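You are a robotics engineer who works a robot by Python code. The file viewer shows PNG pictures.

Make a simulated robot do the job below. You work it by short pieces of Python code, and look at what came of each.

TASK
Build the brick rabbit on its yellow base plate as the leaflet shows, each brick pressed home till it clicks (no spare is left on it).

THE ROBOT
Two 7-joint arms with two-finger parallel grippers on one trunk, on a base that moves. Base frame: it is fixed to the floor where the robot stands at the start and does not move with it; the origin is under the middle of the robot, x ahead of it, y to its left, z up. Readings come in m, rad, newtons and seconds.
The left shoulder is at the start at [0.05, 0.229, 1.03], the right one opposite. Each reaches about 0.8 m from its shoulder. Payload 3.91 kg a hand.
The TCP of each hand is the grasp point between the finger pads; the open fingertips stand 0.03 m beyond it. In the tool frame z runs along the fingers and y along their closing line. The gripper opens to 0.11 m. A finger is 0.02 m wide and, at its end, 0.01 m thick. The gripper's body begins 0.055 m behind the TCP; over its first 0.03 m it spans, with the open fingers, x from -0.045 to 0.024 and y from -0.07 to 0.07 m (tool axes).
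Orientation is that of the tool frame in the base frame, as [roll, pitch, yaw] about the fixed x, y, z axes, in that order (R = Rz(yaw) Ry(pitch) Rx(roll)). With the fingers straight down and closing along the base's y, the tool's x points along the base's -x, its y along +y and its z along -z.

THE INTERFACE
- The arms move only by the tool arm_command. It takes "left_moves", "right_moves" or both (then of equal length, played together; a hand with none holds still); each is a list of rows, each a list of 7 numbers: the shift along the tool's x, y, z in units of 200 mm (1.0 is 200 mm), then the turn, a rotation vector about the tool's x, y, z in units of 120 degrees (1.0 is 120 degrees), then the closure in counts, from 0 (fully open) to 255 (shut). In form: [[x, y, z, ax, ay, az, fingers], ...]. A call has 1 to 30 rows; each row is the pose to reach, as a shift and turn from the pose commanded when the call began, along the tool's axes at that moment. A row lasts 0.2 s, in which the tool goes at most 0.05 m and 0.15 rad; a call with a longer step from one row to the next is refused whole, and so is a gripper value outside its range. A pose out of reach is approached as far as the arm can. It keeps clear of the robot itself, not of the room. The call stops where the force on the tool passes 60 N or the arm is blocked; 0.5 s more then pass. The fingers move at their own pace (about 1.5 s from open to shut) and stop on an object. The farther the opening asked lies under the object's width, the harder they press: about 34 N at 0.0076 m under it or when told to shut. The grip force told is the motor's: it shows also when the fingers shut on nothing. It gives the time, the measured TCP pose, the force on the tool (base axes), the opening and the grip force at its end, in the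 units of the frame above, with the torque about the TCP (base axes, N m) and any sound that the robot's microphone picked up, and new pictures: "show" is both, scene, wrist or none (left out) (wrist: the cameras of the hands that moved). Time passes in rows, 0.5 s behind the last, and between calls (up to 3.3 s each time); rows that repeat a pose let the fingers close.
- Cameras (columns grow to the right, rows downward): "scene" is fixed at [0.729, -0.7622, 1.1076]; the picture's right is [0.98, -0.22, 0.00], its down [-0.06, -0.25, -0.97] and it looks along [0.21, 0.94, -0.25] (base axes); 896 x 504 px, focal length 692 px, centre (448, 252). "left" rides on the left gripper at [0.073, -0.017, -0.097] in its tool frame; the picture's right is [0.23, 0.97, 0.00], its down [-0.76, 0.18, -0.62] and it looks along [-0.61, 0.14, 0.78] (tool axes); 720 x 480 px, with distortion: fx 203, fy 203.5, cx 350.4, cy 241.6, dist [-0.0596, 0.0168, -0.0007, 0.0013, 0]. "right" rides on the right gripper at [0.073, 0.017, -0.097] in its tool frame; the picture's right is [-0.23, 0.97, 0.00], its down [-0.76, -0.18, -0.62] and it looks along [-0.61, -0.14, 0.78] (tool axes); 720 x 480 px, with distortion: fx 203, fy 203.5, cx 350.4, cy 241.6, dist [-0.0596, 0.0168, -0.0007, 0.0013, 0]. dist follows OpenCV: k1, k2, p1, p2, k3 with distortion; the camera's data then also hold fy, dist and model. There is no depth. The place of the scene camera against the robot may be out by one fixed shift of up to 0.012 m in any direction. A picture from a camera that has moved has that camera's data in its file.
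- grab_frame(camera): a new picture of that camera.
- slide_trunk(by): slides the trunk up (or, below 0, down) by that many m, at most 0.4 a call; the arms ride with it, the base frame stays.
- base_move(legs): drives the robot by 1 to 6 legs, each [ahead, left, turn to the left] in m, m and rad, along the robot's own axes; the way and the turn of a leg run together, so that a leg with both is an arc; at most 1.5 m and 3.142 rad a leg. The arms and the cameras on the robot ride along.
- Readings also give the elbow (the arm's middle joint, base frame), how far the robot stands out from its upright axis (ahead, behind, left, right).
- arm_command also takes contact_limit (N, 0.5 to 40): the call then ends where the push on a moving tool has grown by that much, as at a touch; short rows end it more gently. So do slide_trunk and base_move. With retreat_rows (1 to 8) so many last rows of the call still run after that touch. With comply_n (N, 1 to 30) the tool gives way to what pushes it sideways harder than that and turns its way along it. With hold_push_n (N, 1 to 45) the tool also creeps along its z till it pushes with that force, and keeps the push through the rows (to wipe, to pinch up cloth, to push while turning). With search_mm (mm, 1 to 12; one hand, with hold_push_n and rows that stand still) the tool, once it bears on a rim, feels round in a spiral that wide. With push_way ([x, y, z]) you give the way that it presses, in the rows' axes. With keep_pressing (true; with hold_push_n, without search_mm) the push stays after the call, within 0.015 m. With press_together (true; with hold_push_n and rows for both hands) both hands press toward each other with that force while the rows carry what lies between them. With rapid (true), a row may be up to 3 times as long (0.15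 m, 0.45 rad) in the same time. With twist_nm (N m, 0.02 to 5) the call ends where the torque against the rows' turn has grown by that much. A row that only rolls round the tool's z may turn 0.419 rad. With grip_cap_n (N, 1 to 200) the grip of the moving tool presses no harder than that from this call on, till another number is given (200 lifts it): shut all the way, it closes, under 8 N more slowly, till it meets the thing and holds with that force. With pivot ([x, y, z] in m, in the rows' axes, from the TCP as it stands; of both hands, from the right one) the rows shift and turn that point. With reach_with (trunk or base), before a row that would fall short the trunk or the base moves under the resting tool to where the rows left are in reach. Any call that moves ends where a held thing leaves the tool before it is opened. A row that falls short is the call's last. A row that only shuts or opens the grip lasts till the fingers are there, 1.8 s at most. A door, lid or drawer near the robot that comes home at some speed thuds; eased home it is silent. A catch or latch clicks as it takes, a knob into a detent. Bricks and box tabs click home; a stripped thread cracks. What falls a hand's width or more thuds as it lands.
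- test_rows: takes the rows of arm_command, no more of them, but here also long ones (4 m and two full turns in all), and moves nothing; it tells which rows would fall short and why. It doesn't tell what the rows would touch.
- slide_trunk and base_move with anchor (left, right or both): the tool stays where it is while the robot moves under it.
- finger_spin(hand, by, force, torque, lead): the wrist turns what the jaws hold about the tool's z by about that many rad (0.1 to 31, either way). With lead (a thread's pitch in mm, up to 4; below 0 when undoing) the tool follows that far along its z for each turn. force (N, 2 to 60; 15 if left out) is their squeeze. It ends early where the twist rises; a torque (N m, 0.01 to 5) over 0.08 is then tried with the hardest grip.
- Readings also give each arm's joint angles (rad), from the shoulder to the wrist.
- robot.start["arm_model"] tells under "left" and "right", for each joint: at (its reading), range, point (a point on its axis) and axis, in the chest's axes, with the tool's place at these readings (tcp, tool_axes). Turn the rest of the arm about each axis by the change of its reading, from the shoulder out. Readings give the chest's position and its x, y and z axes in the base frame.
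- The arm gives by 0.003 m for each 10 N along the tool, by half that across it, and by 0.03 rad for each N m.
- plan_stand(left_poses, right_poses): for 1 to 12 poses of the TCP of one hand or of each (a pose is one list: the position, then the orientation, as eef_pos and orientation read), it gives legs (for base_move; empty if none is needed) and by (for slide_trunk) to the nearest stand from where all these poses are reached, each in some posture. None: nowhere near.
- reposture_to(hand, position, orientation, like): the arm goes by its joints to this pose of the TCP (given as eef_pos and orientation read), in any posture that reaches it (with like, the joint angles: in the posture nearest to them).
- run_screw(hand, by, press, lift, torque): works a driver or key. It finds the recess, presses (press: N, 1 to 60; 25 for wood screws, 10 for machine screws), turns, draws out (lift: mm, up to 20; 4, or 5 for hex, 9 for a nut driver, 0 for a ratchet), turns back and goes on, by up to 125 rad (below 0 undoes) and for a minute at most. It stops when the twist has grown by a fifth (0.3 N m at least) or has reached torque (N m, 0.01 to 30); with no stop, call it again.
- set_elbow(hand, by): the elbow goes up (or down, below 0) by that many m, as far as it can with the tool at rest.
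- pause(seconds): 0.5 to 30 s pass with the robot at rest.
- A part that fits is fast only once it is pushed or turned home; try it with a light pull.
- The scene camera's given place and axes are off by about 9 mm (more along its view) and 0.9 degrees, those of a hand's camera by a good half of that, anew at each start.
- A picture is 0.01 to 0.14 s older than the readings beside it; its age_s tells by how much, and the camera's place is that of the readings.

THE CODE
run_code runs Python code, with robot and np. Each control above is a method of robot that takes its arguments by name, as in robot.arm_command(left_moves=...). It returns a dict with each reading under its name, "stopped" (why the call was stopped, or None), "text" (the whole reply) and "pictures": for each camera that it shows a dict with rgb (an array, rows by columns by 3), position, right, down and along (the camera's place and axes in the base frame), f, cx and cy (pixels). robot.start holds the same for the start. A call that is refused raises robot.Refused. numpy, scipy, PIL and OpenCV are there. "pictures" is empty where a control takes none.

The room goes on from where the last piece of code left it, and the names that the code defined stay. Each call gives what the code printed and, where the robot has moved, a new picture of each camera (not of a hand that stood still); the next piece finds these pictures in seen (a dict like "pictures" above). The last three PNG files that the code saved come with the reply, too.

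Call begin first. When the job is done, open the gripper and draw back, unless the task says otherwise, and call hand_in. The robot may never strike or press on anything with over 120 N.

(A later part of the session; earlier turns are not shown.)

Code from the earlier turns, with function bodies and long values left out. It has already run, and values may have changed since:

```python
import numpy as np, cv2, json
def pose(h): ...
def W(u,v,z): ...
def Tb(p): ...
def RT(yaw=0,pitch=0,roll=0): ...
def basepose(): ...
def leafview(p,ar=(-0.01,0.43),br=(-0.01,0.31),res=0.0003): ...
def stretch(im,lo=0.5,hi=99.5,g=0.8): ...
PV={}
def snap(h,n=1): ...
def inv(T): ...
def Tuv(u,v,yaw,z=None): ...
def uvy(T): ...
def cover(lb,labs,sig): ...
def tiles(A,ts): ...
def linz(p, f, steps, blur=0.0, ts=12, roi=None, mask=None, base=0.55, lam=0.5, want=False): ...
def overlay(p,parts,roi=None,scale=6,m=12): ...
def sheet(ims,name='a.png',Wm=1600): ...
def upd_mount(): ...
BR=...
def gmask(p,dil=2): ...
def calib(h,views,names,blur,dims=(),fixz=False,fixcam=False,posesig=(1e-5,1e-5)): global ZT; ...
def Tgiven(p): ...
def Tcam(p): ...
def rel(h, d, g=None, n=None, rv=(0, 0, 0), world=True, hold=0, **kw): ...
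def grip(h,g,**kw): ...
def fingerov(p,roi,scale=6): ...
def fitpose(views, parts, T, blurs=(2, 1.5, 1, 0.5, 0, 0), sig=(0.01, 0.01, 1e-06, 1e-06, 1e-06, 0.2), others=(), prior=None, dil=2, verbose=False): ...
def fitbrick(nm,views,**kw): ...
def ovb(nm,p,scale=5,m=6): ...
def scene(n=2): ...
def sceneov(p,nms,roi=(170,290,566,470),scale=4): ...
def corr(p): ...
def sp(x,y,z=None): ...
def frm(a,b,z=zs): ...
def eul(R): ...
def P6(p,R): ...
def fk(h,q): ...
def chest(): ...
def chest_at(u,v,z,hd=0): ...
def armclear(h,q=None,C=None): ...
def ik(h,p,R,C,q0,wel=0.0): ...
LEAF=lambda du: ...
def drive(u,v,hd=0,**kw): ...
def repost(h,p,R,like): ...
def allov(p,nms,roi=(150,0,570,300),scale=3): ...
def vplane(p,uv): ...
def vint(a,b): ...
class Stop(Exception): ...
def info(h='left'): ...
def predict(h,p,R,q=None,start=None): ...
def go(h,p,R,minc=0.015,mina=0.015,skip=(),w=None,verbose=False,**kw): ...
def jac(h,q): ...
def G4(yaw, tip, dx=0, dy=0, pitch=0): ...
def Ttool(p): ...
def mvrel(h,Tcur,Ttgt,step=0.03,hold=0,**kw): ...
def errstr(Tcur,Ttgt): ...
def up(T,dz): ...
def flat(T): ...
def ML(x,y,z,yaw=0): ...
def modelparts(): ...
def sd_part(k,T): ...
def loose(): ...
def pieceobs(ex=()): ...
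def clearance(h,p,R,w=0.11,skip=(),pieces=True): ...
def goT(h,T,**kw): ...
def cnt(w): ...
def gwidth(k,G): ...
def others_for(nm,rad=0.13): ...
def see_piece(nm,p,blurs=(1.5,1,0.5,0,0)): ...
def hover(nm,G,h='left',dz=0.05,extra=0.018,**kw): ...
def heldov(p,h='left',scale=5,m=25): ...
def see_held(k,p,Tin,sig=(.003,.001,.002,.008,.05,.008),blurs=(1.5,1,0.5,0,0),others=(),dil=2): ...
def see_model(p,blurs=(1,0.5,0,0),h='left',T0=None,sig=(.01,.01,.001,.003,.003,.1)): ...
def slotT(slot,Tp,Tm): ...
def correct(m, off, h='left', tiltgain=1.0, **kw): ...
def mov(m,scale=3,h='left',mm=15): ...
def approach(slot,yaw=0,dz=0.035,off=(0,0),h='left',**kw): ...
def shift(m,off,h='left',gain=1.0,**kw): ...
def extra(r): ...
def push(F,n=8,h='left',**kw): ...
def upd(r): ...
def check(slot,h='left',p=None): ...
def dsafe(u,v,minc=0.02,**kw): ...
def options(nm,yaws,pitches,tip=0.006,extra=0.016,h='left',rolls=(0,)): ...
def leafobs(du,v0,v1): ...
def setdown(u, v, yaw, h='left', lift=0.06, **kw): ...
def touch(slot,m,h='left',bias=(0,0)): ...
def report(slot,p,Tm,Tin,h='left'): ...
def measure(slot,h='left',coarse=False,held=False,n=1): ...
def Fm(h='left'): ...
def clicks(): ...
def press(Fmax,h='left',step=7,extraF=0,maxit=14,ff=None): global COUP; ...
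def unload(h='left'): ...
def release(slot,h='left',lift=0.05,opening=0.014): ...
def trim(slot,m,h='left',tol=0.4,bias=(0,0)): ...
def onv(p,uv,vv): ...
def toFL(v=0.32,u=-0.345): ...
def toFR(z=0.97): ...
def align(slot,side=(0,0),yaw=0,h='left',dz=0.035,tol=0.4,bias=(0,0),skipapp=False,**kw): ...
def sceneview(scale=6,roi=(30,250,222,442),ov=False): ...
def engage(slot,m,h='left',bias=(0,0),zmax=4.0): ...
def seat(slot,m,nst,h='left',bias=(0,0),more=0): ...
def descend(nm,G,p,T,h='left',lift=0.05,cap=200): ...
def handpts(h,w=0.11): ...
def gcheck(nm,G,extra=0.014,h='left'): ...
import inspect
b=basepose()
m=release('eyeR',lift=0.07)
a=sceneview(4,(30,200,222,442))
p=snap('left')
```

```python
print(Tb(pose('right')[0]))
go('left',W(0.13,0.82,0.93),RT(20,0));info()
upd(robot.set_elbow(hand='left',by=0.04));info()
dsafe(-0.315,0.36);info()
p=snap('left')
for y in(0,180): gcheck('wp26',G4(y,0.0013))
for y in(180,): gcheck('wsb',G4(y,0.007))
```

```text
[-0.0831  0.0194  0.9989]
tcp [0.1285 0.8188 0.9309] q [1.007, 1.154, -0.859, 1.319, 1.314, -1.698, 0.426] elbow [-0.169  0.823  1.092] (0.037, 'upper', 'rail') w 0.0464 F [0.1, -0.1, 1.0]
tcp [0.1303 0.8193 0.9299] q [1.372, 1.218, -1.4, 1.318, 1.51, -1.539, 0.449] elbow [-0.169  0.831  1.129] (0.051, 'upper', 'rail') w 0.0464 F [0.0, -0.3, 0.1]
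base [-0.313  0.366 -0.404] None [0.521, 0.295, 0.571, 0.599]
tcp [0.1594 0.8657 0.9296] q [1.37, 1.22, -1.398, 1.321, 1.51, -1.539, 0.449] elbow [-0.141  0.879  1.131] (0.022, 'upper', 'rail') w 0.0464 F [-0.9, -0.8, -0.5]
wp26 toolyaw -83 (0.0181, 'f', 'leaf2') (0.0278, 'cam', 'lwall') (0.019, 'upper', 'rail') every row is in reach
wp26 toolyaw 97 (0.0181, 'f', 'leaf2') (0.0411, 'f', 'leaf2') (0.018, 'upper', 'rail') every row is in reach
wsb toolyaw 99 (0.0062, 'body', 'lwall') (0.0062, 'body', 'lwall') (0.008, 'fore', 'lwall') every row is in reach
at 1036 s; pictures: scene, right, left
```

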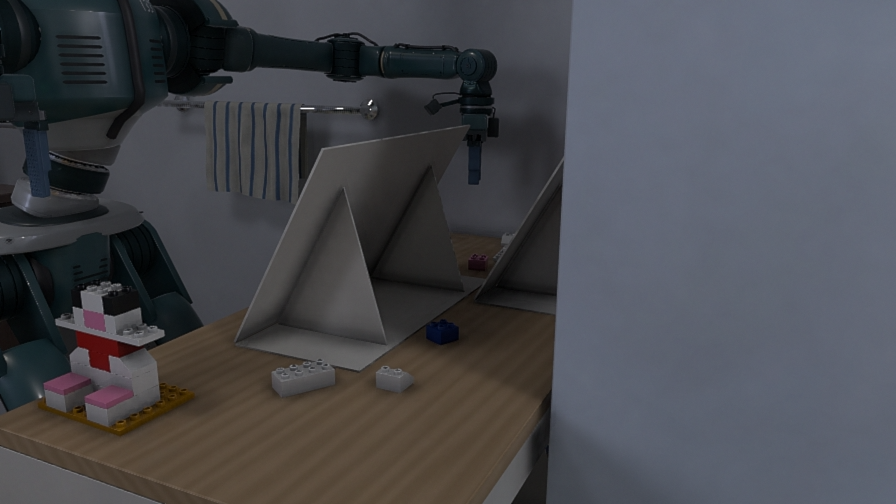

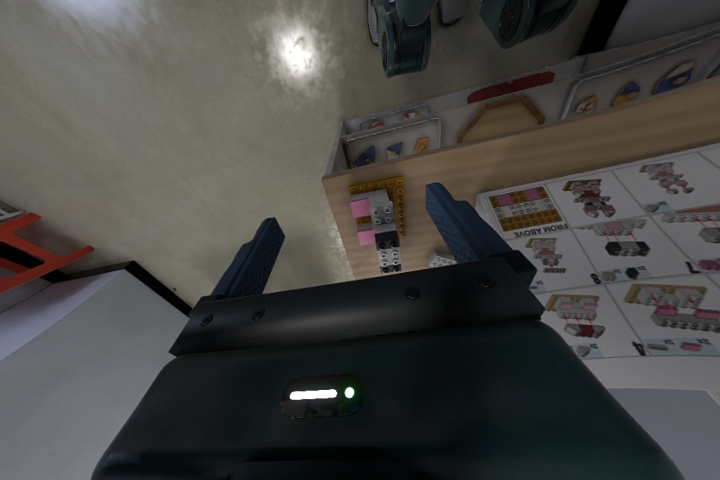

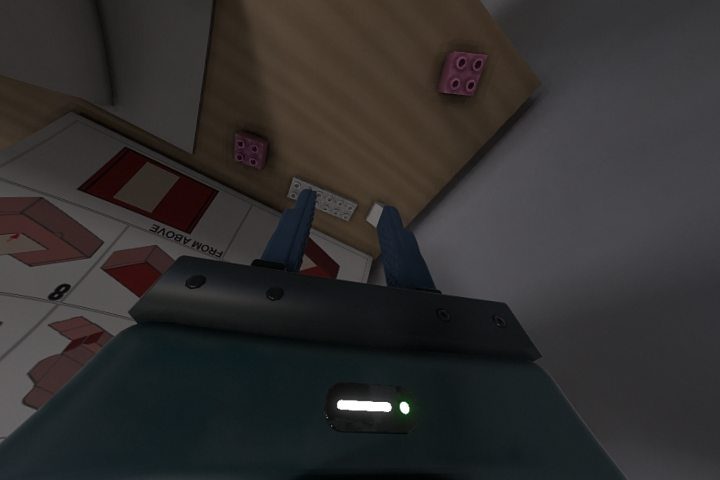

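```python
for nm in('wp26','p22b','p22c'):
    T=see_piece(nm,p,(2,1.5,1,0.5,0,0));print(nm,BR[nm][0],uvy(BR[nm][2]),uvy(T));BR[nm][2]=Tuv(*uvy(T)[:3])
G=G4(180,0.0013)
go('left',W(0.20,0.86,0.93),RT(97,0));info()
p,T=hover('wp26',G,extra=0.016);info()
sheet([overlay(p,[(BR['wp26'][0],0,inv(Tcam(p))@T),(BR['p22c'][0],1,inv(Tcam(p))@BR['p22c'][2])],scale=4,m=20)])
```

```text
wp26 ('plate', 6, 2) [  0.231   0.867 -83.048   0.76 ] [  0.2293   0.8656 -82.9641   0.7598]
p22b ('brick', 2, 2) [ 0.0277  0.9162 28.5254  0.76  ] [ 0.0271  0.9167 28.491   0.7589]
p22c ('brick', 2, 2) [ 0.2116  0.7657 -1.7181  0.76  ] [0.2105 0.7643 4.2216 0.7603]
tcp [0.2005 0.8597 0.9294] q [1.388, 1.072, -1.379, 1.127, 1.477, -1.559, 1.745] elbow [-0.102  0.854  1.125] (0.03, 'upper', 'rail') w 0.0464 F [-0.1, 0.1, 0.1]
grasp clearance (0.0188, 'f', 'leaf2')
wp26 was [  0.2293   0.8656 -82.9641   0.76  ] now [  0.2308   0.8653 -83.152    0.7607]
tcp [0.2271 0.8649 0.8424] q [1.246, 0.894, -1.374, 0.817, 1.463, -1.389, 1.604] elbow [-0.066  0.821  1.088] (0.049, 'upper', 'rail') w 0.0477 F [0.3, -1.0, 0.6]
at 1041 s; pictures: scene, left, a.png
```

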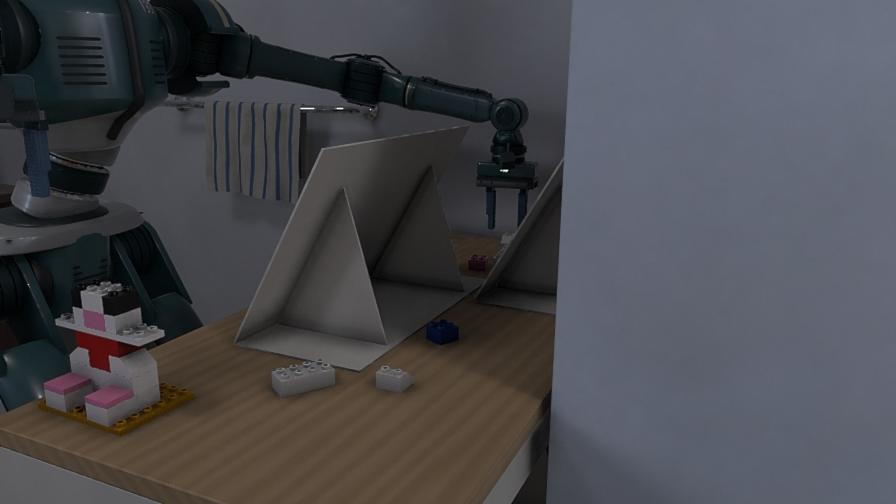

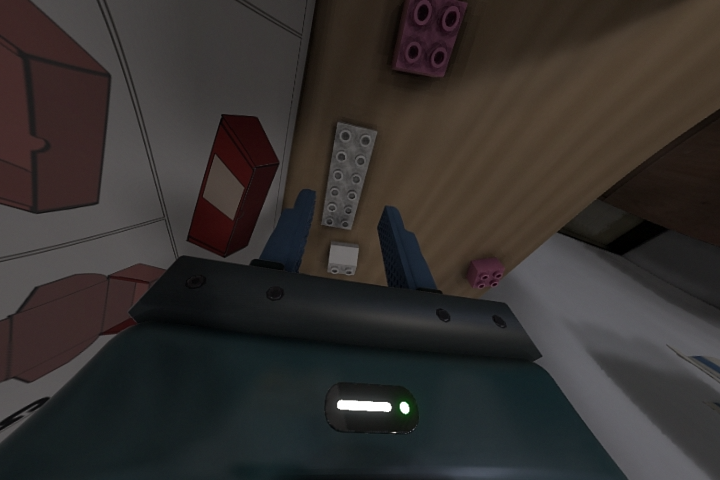

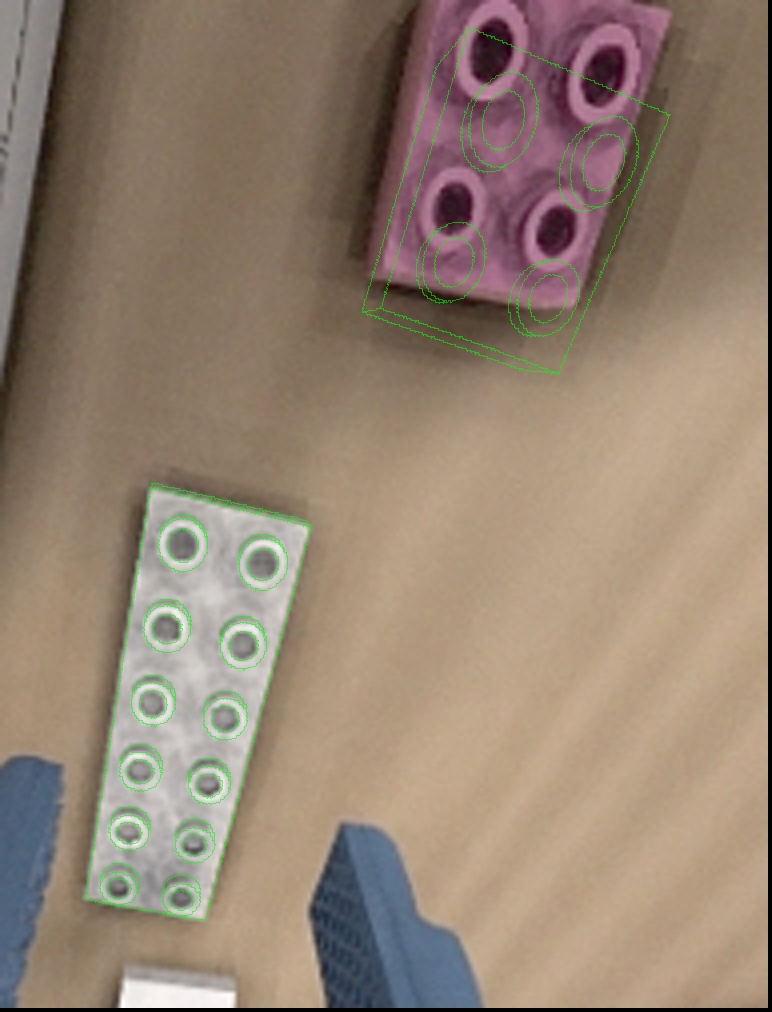

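```python
def refit(nm,p,du=(-0.006,0,0.006),dv=(-0.008,-0.004,0,0.004),dy=(-10,0,10)):
    u,v,y,_=uvy(BR[nm][2]);out=[];T0=BR[nm][2].copy()
    for a in du:
        for b in dv:
            for c in dy:
                BR[nm][2]=Tuv(u+a,v+b,y+c);out.append(uvy(see_piece(nm,p,(2,1.5,1,0.5,0))))
    BR[nm][2]=T0;return np.array(out)
o=refit('p22c',p,du=(0,),dv=(-0.008,-0.004),dy=(-8,0));print(o)
Tw=see_piece('wsb',p,(2,1.5,1,0.5,0,0));print(uvy(Tw))
p_h=p
p=descend('wp26',G,p,T,lift=0.05);info()
sheet([heldov(p,scale=4)])
```

```text
[[ 0.212   0.7558 -1.8968  0.7576]
 [ 0.2112  0.757   9.4563  0.7611]
 [ 0.2121  0.76   -3.9684  0.7597]
 [ 0.2116  0.7601  5.9444  0.7607]]
[  0.2056   0.9506 -80.569    0.76  ]
  pick err d(mm) [-0.28  0.49 -7.92] rot(deg) [ 0.14 -0.23 -0.16] z 0.7602
  pick err d(mm) [-0.38 -0.11  0.27] rot(deg) [ 0.1  -0.17 -0.21] z 0.7606
  gripped 0.0308 34.5 [0.4, 0.2, 0.7]
  in hand pre mm [ 0.02 -0.    0.02] deg [0. 0. 0.]
  in hand zfix mm [-0.18  0.    0.02] deg [-0.    0.   -0.27]
  in hand free mm [-0.16  0.03  0.18] deg [ 0.08  0.25 -0.31]
tcp [0.2306 0.8659 0.8411] q [1.269, 0.878, -1.415, 0.782, 1.492, -1.384, 1.593] elbow [-0.059  0.817  1.088] (0.053, 'upper', 'rail') w 0.0308 F [-0.3, -0.5, 0.1]
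at 1047 s; pictures: scene, left, a.png
```

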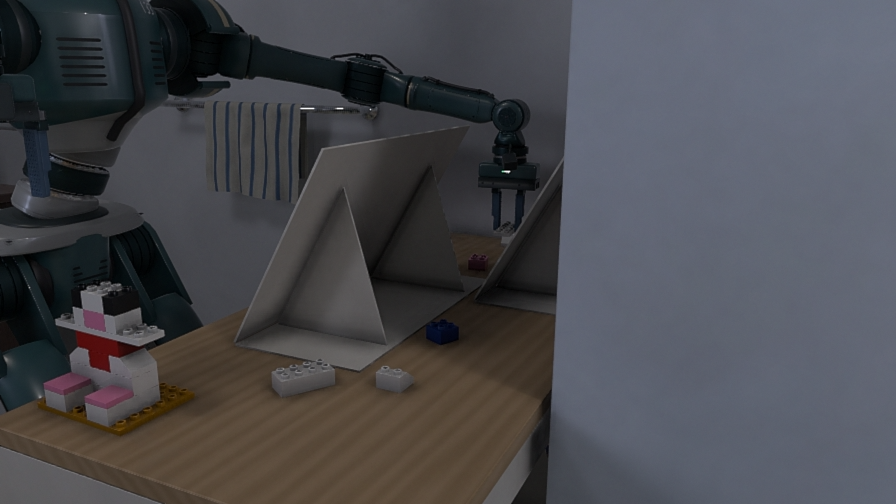

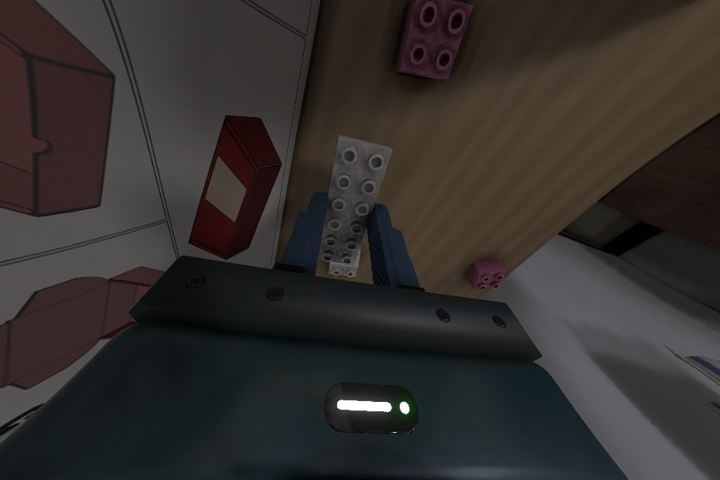

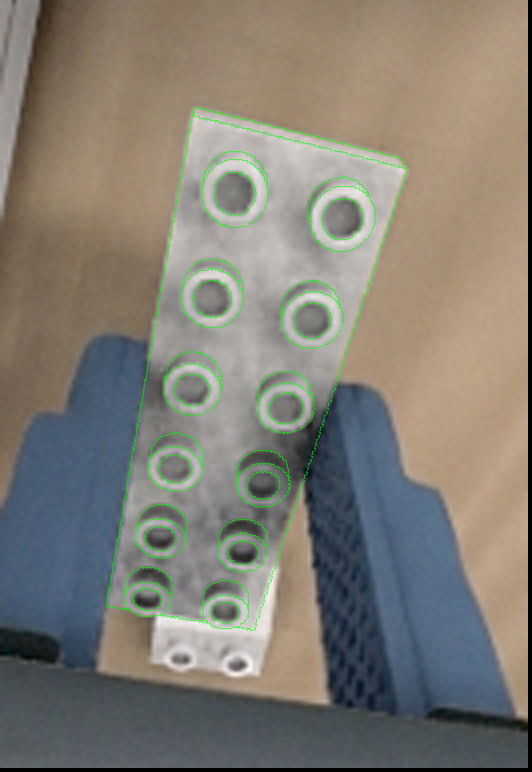

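```python
BR['p22c'][2]=Tuv(0.2118,0.7585,-3);BR['wsb'][2]=Tuv(0.2035,0.948,-80.7)
go('left',W(0.20,0.865,0.93),RT(97,0));go('left',W(0.16,0.865,0.94),RT(10,0));info()
dsafe(-0.345,0.30);info()
toFR(z=1.02)
m=align('p26',side=0,dz=0.04,minc=0.008,bias=(0.45,0.05))
sheet([mov(m),sceneview(4,(30,200,222,442))])
```

```text
tcp [0.1607 0.8641 0.94  ] q [1.342, 1.22, -1.34, 1.33, 1.491, -1.56, 0.278] elbow [-0.14   0.876  1.134] (0.023, 'upper', 'rail') w 0.0308 F [0.5, 0.0, 0.1]
base [-0.349  0.297 -0.347] None [0.521, 0.295, 0.571, 0.6]
tcp [0.1287 0.7991 0.9401] q [1.342, 1.216, -1.342, 1.326, 1.487, -1.566, 0.283] elbow [-0.175  0.81   1.131] (0.067, 'upper', 'rail') w 0.0308 F [0.0, 0.3, 0.4]
tcp [0.0007 0.7173 1.02  ] q [1.382, 1.55, -1.197, 2.023, 1.646, -1.742, 0.487] elbow [-0.267  0.837  1.158] (0.066, 'upper', 'rail') w 0.0308 F [-0.2, -0.2, 0.1]
base [-0.332 -0.208 -0.347] None [0.394, 0.295, 0.599, 0.599]
tcp [0.0165 0.2135 1.02  ] q [1.381, 1.548, -1.199, 2.021, 1.644, -1.74, 0.478] elbow [-0.251  0.332  1.159] (0.233, 'fore', 'leaf1') w 0.0308 F [0.1, 1.7, 1.0]
  piece-slot mm [-0.05 -0.06 38.89] deg [-0.09  0.18 -0.03] slip [-0.05 -0.1   0.  ] | plate [ 0.0759  0.0906 -1.6509  0.7609] F [ 0.2 -0.2 -0.1]
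  piece-slot mm [-0.16 -0.39  8.66] deg [ 0.16  0.05 -0.19] slip [-0.05 -0.11  0.  ] | plate [ 0.0758  0.0917 -1.4879  0.7598] F [ 0.3 -0.2 -0. ]
  piece-slot mm [ 0.26 -0.18  6.14] deg [ 0.06  0.25 -0.07] slip [-0.05 -0.11  0.  ] | plate [ 0.0761  0.0908 -1.528   0.7598] F [0.4 0.3 0. ]
at 1066 s; pictures: scene, right, left, a.png
```

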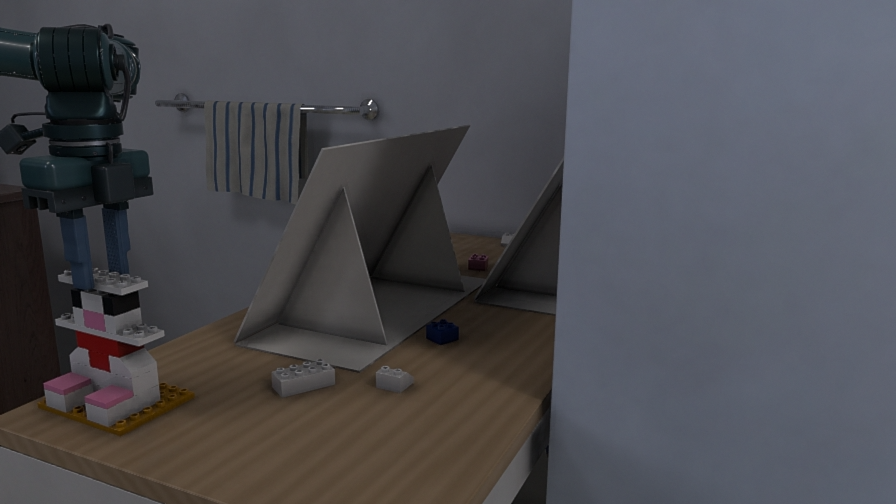

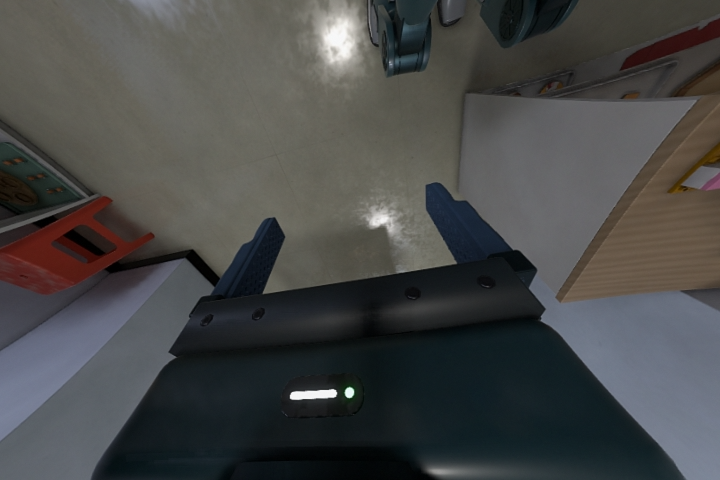

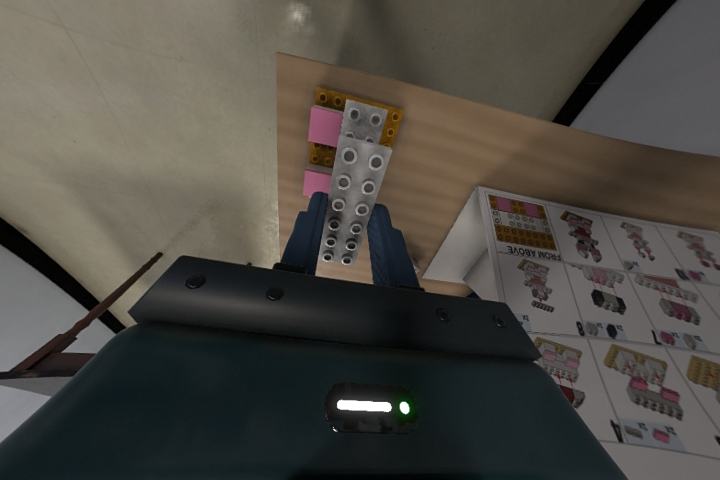

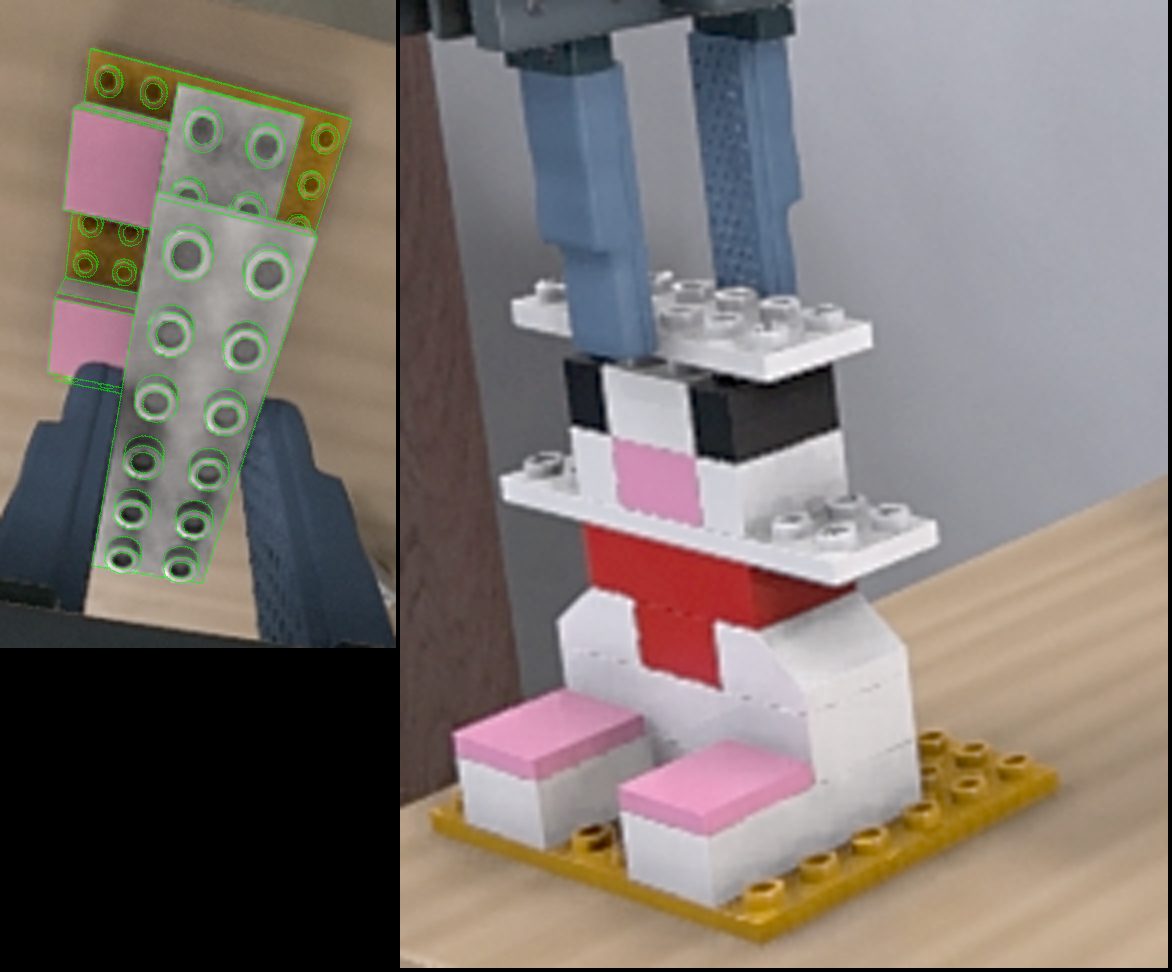

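```python
m=seat('p26',m,8,bias=(0.5,0.05),more=6)
sheet([mov(m),sceneview(4,(30,200,222,442))])
```

```text
STOP stopped in row 8 (left hand): the force on the tool changed by as much as was asked; the c [-0.2, -0.2, 0.6]
  piece-slot mm [0.29 0.57 3.35] deg [-0.02  0.09 -0.25] slip [-0.05 -0.11  0.  ] | plate [ 0.0755  0.0906 -1.3286  0.7607] F [-0.1 -0.1  0.2]
   F [-0.7  0.4  4.8] T [0.02 0.   0.07] dz 0.0 cmd [ 0.   0.  -2.4]
   F [-1.6  0.7  8.3] T [-0.02 -0.01  0.03] dz -0.2 cmd [-0.1  0.  -4.8]
   F [-1.7  1.  12.8] T [0.03 0.06 0.02] dz -0.4 cmd [-0.2  0.1 -7.2]
   F [-1.8  0.4 18.2] T [0.03 0.07 0.03] dz -0.2 cmd [-0.4  0.2 -9.6]
   F [-2.3  0.5 21.9] T [0.01 0.1  0.01] dz -0.4 cmd [ -0.6   0.3 -12. ]
  >> heard: click
   F [-1.2  1.9 20.4] T [0.03 0.07 0.05] dz -2.8 cmd [ -0.9   0.3 -14.4]
   F [-1.6  1.5 24. ] T [0.   0.09 0.05] dz -2.8 cmd [ -1.    0.5 -16.2]
   F [-1.1  0.6 25.5] T [0.03 0.09 0.02] dz -3.1 cmd [ -1.2   0.7 -16.9]
  piece-slot mm [ 0.39  0.48 -0.4 ] deg [-0.1  -0.54 -0.22] slip [-0.14 -0.05  0.  ] | plate [ 0.0759  0.0908 -1.4087  0.7609] F [-0.8  0.5 25. ]
at 1078 s; pictures: scene, left, a.png
```

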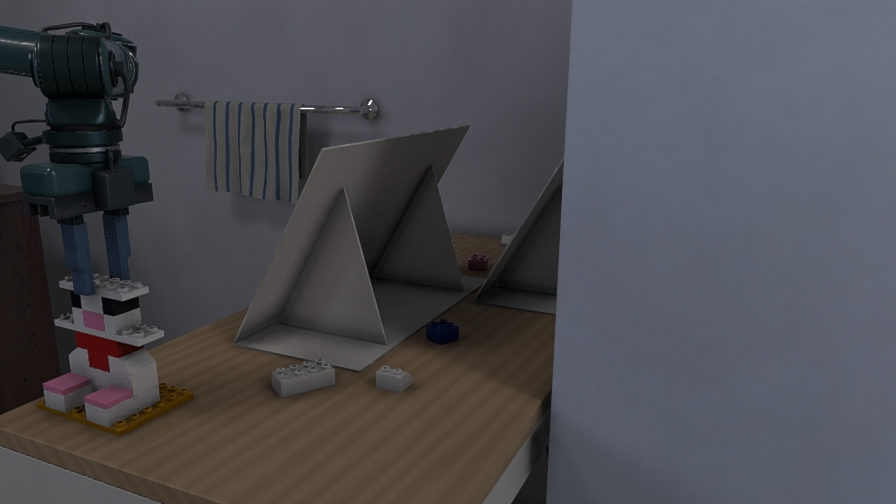

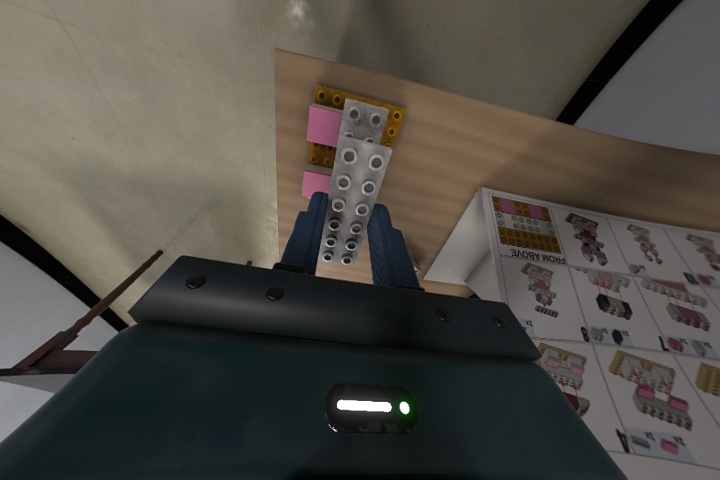

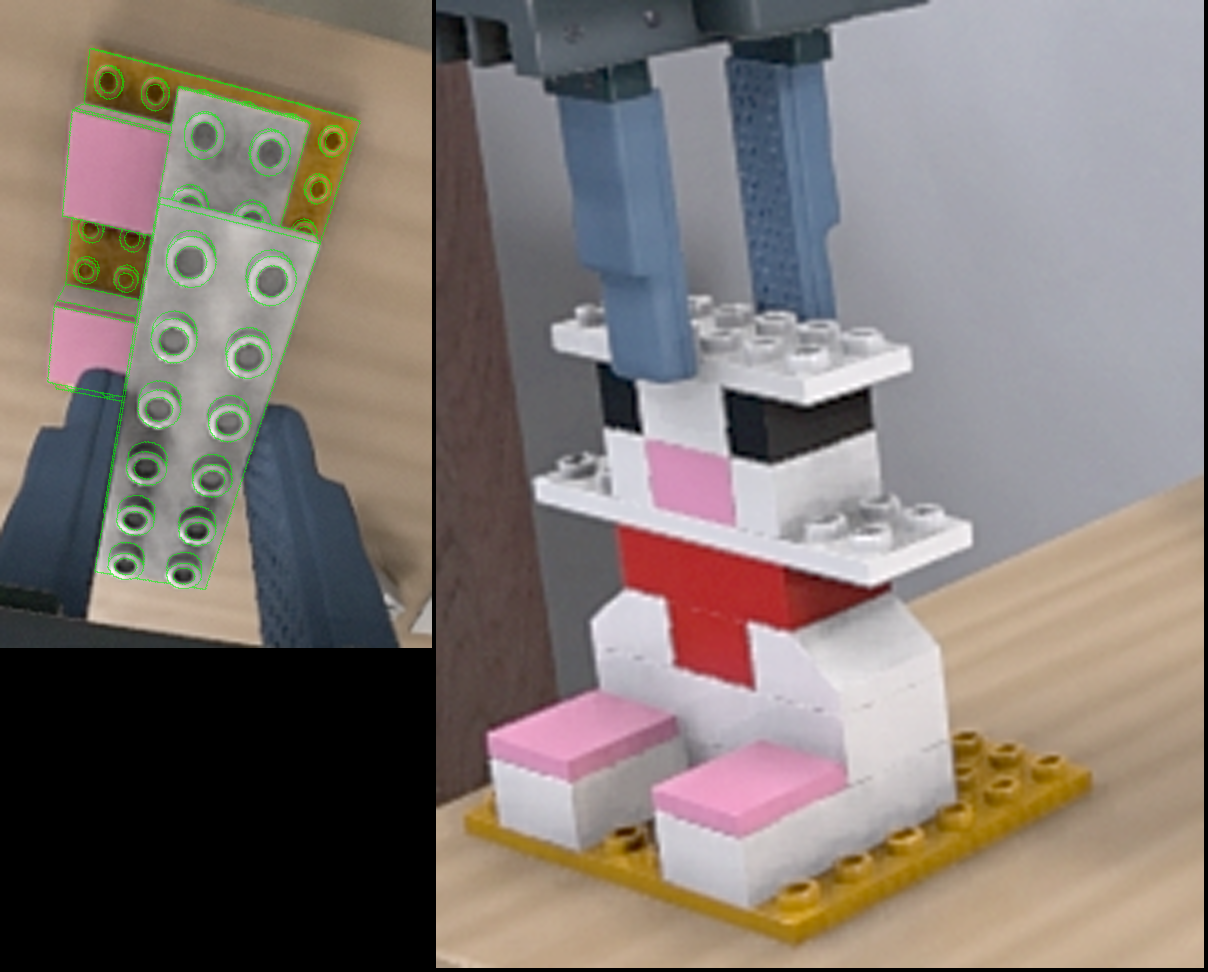

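```python
m=release('p26',lift=0.07)
go('left',W(0.03,0.14,1.03),RT(0,0));info()
a=sceneview(4,(30,200,222,442))
toFL(0.23,-0.33)
p=snap('left',3)
for y in(0,90): gcheck('p22b',G4(y,0.007))
sheet([a])
```

```text
unloaded [0.7 0.1 3.1]
  opened 0.0459 [-0.3, 0.3, -0.2]
  seated check p26 mm [-0.33  0.14  0.28] deg [ 0.22 -0.29 -0.27] plate [ 0.0741  0.0912 -1.1973  0.7604]
tcp [0.0304 0.1398 1.0303] q [1.361, 1.37, -1.127, 2.1, 1.658, -1.791, 0.733] elbow [-0.203  0.321  1.151] (0.253, 'fore', 'leaf1') w 0.0459 F [0.7, 0.0, -0.7]
tcp [0.0156 0.1916 1.03  ] q [1.332, 1.51, -1.115, 2.056, 1.66, -1.773, 0.55] elbow [-0.241  0.329  1.16 ] (0.244, 'fore', 'leaf1') w 0.0459 F [0.5, 0.8, -0.1]
base [-0.33   0.231 -0.117] None [0.396, 0.295, 0.599, 0.599]
tcp [0.0179 0.6301 1.031 ] q [1.332, 1.506, -1.115, 2.056, 1.66, -1.775, 0.55] elbow [-0.24   0.768  1.158] (0.118, 'upper', 'rail') w 0.0459 F [0.8, -0.1, 0.9]
p22b toolyaw 28 (0.0153, 'body', 'lwall') (0.0153, 'body', 'lwall') (0.032, 'fore', 'rail') every row is in reach
p22b toolyaw 118 (0.0265, 'body', 'lwall') (0.0265, 'body', 'lwall') (0.032, 'fore', 'rail') every row is in reach
at 1093 s; pictures: scene, right, left, a.png
```

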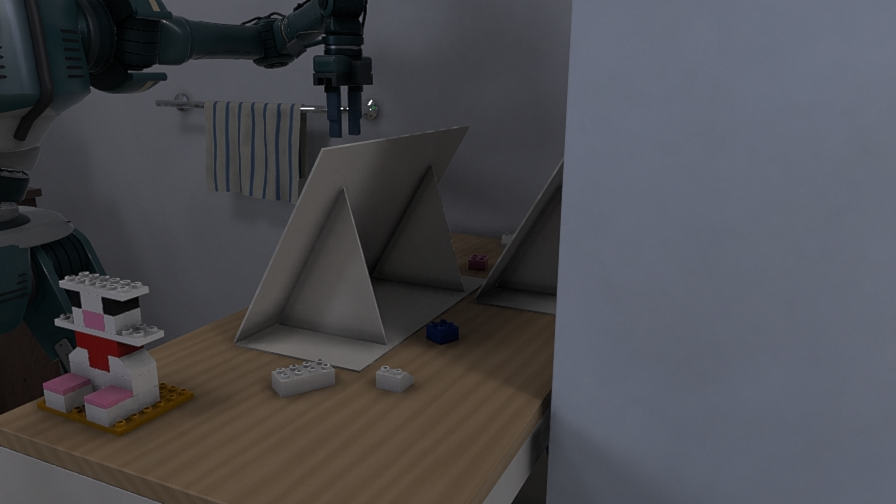

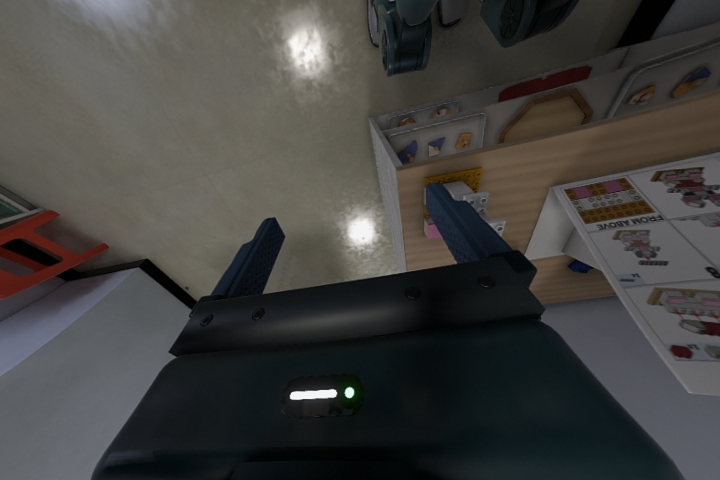

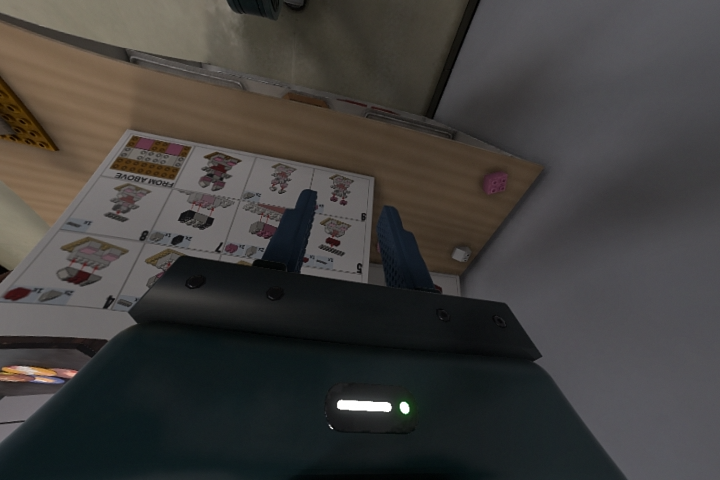

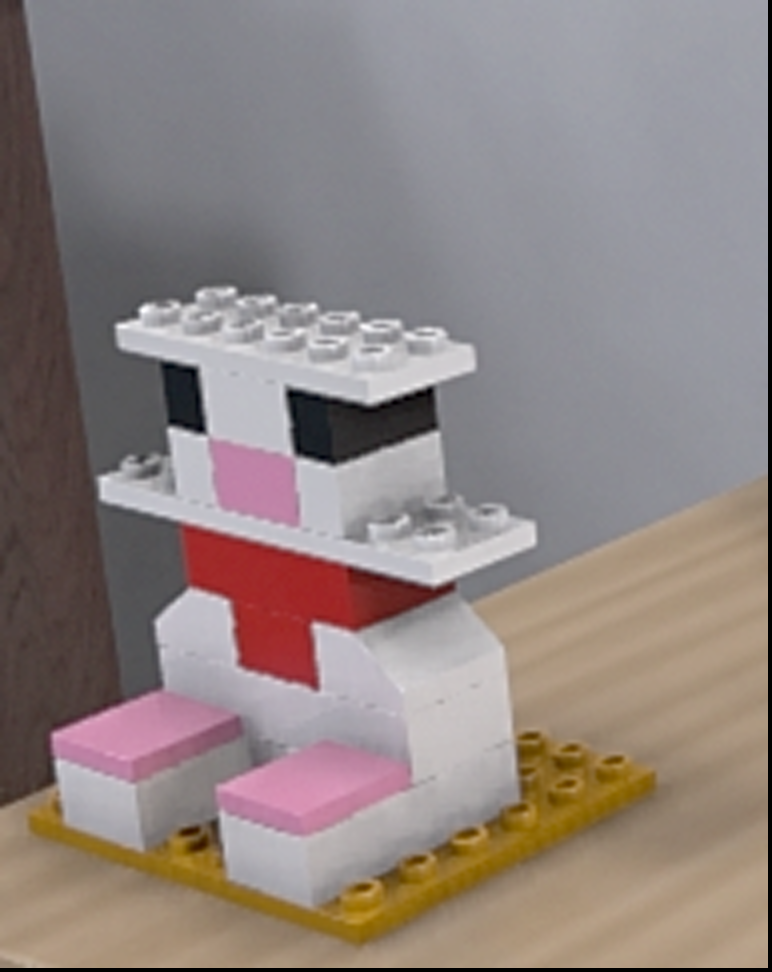

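```python
import os,glob
print(os.getcwd(),glob.glob('*'))
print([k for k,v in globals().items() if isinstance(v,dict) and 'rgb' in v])
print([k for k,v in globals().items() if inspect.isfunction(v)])
```

```text
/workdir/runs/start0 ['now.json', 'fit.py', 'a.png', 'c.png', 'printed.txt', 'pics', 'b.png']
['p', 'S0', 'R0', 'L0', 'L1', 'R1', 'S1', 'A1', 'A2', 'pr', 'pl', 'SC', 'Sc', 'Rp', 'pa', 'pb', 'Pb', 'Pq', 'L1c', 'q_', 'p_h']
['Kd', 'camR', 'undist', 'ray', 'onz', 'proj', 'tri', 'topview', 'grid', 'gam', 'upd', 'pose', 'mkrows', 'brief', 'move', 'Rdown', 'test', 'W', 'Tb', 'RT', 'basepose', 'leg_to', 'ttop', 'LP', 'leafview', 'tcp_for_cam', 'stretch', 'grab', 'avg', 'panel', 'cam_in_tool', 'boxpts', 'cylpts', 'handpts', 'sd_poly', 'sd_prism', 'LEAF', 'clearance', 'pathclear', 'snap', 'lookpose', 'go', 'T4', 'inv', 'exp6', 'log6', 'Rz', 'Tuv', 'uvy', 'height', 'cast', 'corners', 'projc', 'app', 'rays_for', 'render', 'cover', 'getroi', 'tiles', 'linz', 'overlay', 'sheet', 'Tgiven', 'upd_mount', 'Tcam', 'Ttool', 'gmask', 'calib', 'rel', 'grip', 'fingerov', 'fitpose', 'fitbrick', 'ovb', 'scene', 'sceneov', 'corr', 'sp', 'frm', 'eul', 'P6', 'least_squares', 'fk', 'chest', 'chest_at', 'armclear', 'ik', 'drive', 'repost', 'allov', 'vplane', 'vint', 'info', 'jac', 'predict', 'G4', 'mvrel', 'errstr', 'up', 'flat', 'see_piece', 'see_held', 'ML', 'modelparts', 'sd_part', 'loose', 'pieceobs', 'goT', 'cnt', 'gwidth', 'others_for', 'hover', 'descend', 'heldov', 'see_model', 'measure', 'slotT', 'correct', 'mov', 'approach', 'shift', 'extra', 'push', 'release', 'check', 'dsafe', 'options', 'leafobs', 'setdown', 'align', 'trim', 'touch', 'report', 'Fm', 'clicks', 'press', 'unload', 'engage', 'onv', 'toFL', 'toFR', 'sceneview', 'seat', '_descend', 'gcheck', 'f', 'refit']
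at 1093 s; pictures: none, as the robot has not moved
```

```python
print(PV.keys())
ims=[]
for col in range(4):
    row=2
    if (row,col) in PV:
        a=0.0+0.103*col+0.052; b=0.006+0.09*(2-row)
        ims.append(stretch(leafview(PV[row,col],(a-0.056,a+0.056),(b-0.004,b+0.096),0.00016),1,99.5,1.0))
sheet(ims)
```

```text
dict_keys([(0, 0), (0, 1), (0, 2), (0, 3), (1, 3), (1, 2), (1, 1), (1, 0), (2, 0), (2, 1), (2, 2), (2, 3)])
at 1093 s; pictures: a.png
```

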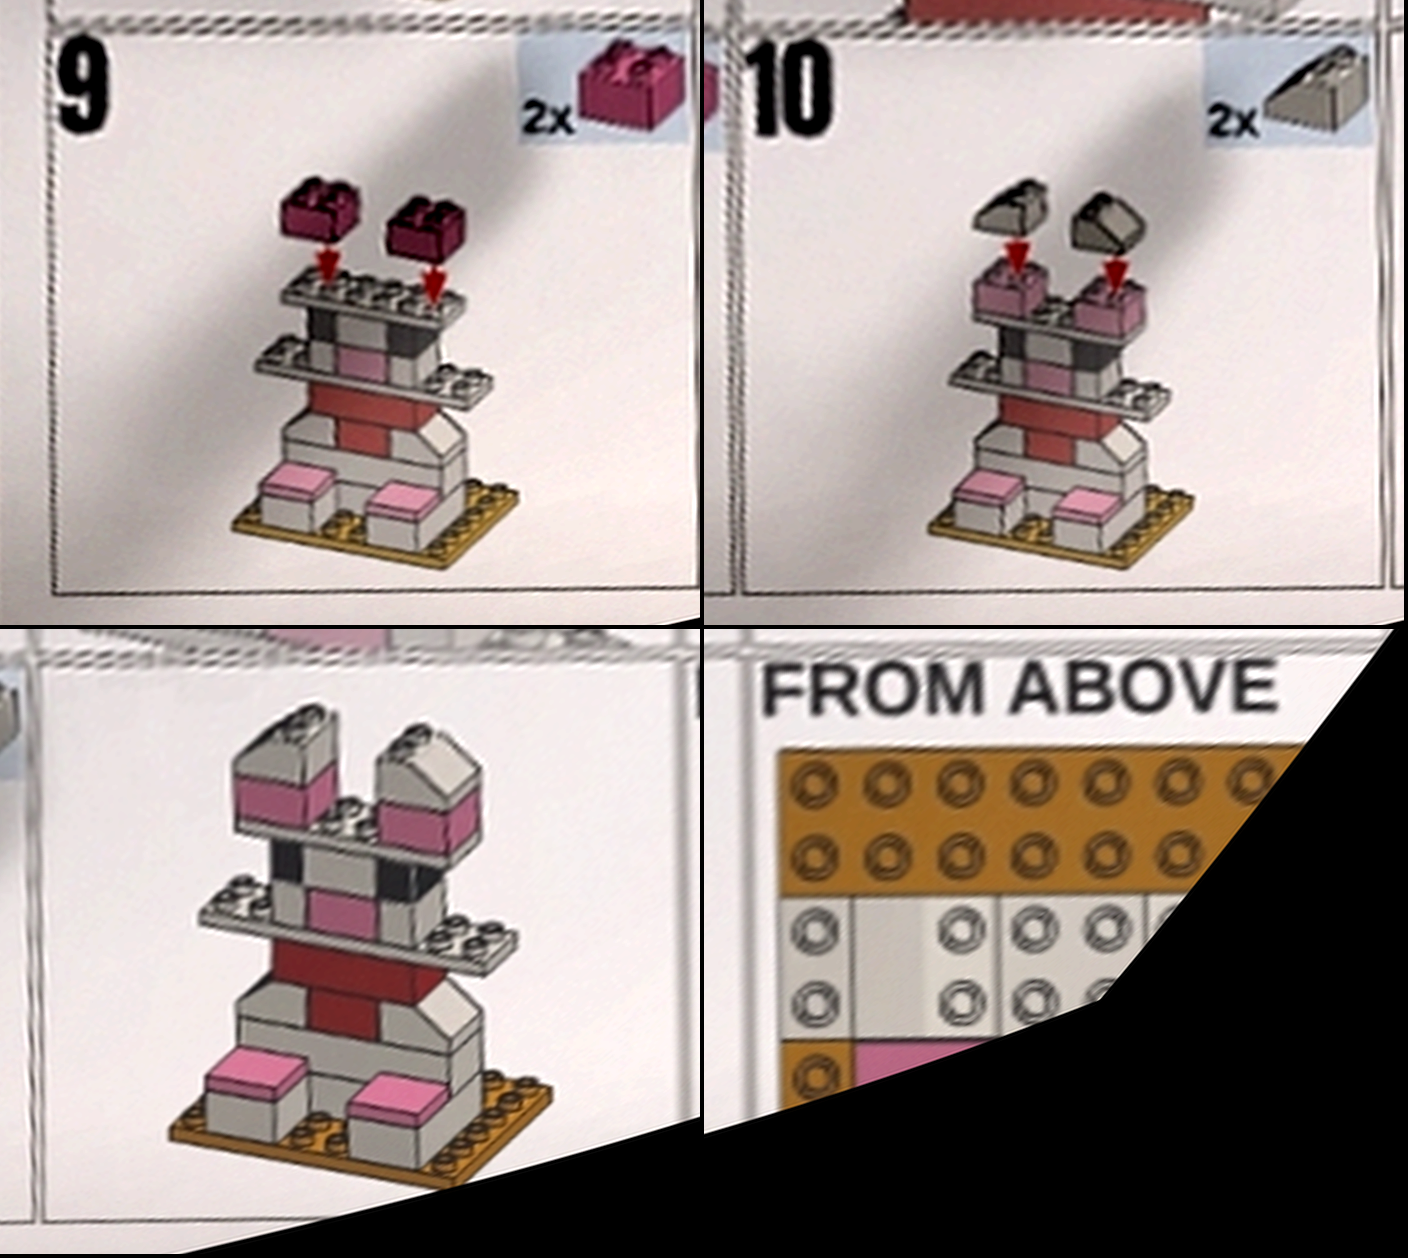

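```python
G=G4(90,0.007)
go('left',W(0.02,0.82,0.96),RT(60,0));info()
go('left',W(0.027,0.88,0.90),RT(118,0));info()
p,T=hover('p22b',G);info()
sheet([overlay(p,[(BR['p22b'][0],0,inv(Tcam(p))@T)],scale=5,m=20)])
```

```text
tcp [0.0197 0.8207 0.9593] q [1.152, 1.625, -1.211, 1.517, 1.599, -1.517, 0.944] elbow [-0.277  0.771  1.168] (0.102, 'fore', 'rail') w 0.0459 F [0.3, 0.5, -0.2]
tcp [0.0272 0.8806 0.9011] q [1.045, 1.517, -1.246, 1.203, 1.618, -1.375, 1.74] elbow [-0.246  0.774  1.149] (0.051, 'fore', 'rail') w 0.0459 F [0.3, -0.1, 0.0]
grasp clearance (0.0265, 'body', 'lwall')
p22b was [ 0.0271  0.9167 28.491   0.76  ] now [ 0.0288  0.915  28.4068  0.7601]
tcp [0.028  0.9154 0.8468] q [0.965, 1.396, -1.274, 0.935, 1.672, -1.264, 1.576] elbow [-0.214  0.765  1.124] (0.026, 'fore', 'rail') w 0.0497 F [1.5, 0.1, -0.9]
at 1098 s; pictures: scene, left, a.png
```

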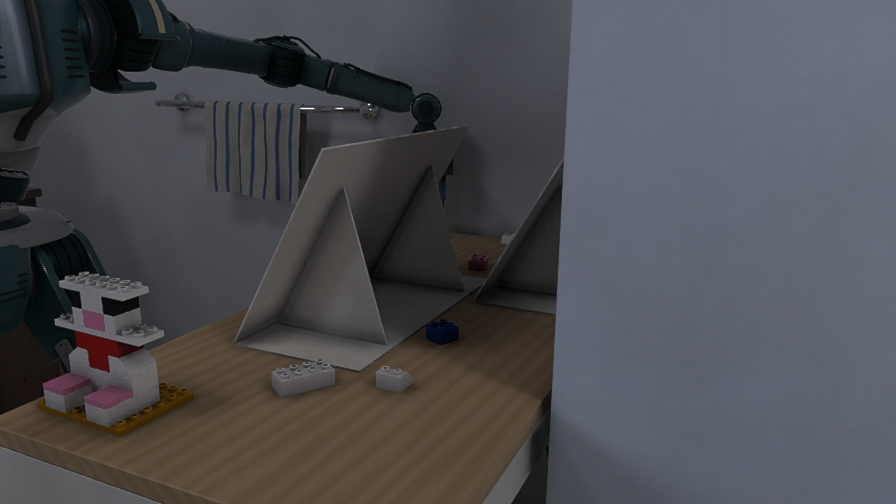

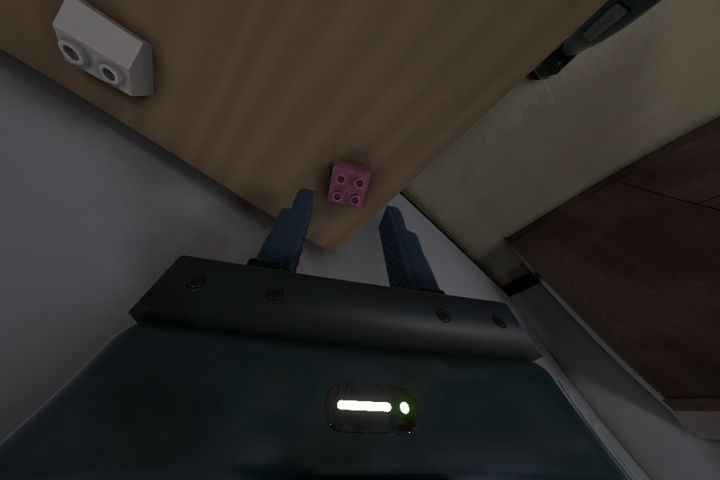

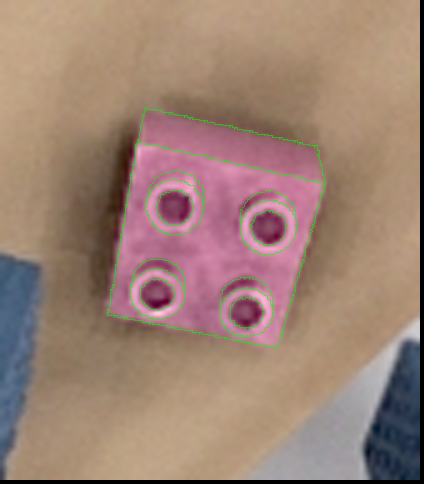

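```python
p_wall=p
p=descend('p22b',G,p,T,lift=0.06);info()
h_=heldov(p)
go('left',W(0.025,0.86,0.93),RT(100,0));go('left',W(0.02,0.80,0.96),RT(10,0));info()
toFR(z=1.03)
m=align('earR',side=0,dz=0.04,minc=0.008,bias=(0.45,0.1))
sheet([h_,mov(m),sceneview(4,(30,200,222,442))])
```

```text
pick err d(mm) [-0.55 -0.6  -8.68] rot(deg) [0.03 0.08 0.5 ] z 0.7603
  pick err d(mm) [0.4  0.12 0.9 ] rot(deg) [ 0.1   0.04 -0.03] z 0.7600
  pick err d(mm) [ 0.27  0.22 -0.52] rot(deg) [ 0.08  0.02 -0.17] z 0.7599
  gripped 0.0303 33.9 [0.4, -0.2, -0.8]
  in hand pre mm [ 0.    0.12 -0.49] deg [0. 0. 0.]
  in hand zfix mm [-0.09  0.41 -0.49] deg [-0.    0.   -0.14]
  in hand free mm [-0.09  0.78 -1.16] deg [-0.18 -0.15 -0.23]
tcp [0.0283 0.9154 0.8565] q [0.99, 1.395, -1.279, 0.934, 1.655, -1.286, 1.585] elbow [-0.216  0.76   1.129] (0.028, 'fore', 'rail') w 0.0303 F [-0.2, 0.6, 0.2]
tcp [0.0205 0.8011 0.9595] q [1.037, 1.641, -1.115, 1.597, 1.607, -1.489, 0.138] elbow [-0.28   0.769  1.174] (0.112, 'fore', 'rail') w 0.0303 F [-0.3, 0.5, -0.1]
tcp [0.0216 0.6499 1.0305] q [1.129, 1.524, -0.927, 2.014, 1.639, -1.768, 0.492] elbow [-0.245  0.77   1.163] (0.117, 'upper', 'rail') w 0.0303 F [0.4, -0.1, -0.1]
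base [-0.337 -0.212 -0.347] None [0.397, 0.295, 0.598, 0.6]
tcp [0.0171 0.2066 1.0317] q [1.127, 1.527, -0.927, 2.014, 1.639, -1.765, 0.49] elbow [-0.25   0.326  1.162] (0.243, 'fore', 'leaf1') w 0.0303 F [-0.5, 0.1, 0.6]
  piece-slot mm [-0.91  1.38 36.66] deg [-0.62  0.4   0.35] slip [-0.07 -0.1   0.  ] | plate [ 0.0758  0.0917 -1.6007  0.7619] F [-0.2  0.2 -0.2]
  piece-slot mm [-0.95  0.07  9.47] deg [ 0.09 -0.44 -0.27] slip [-0.04 -0.1   0.  ] | plate [ 0.0757  0.091  -1.4494  0.7613] F [ 0.2  0.5 -0.3]
  piece-slot mm [ 1.55 -0.74  5.34] deg [ 0.68  0.   -0.15] slip [-0.04 -0.1   0.  ] | plate [ 0.0755  0.0908 -1.4702  0.7609] F [ 0.4  0.2 -0. ]
  piece-slot mm [-0.43  1.01  6.26] deg [ 0.47 -0.1  -0.16] slip [-0.07 -0.08  0.  ] | plate [ 0.0751  0.0908 -1.4853  0.761 ] F [-0.4 -0.1 -0.4]
  piece-slot mm [ 0.29 -0.29  6.28] deg [ 0.65  0.02 -0.14] slip [-0.04 -0.1  -0.  ] | plate [ 0.075   0.0907 -1.5623  0.7609] F [-0.1  0.4 -0.5]
at 1124 s; pictures: scene, right, left, a.png
```

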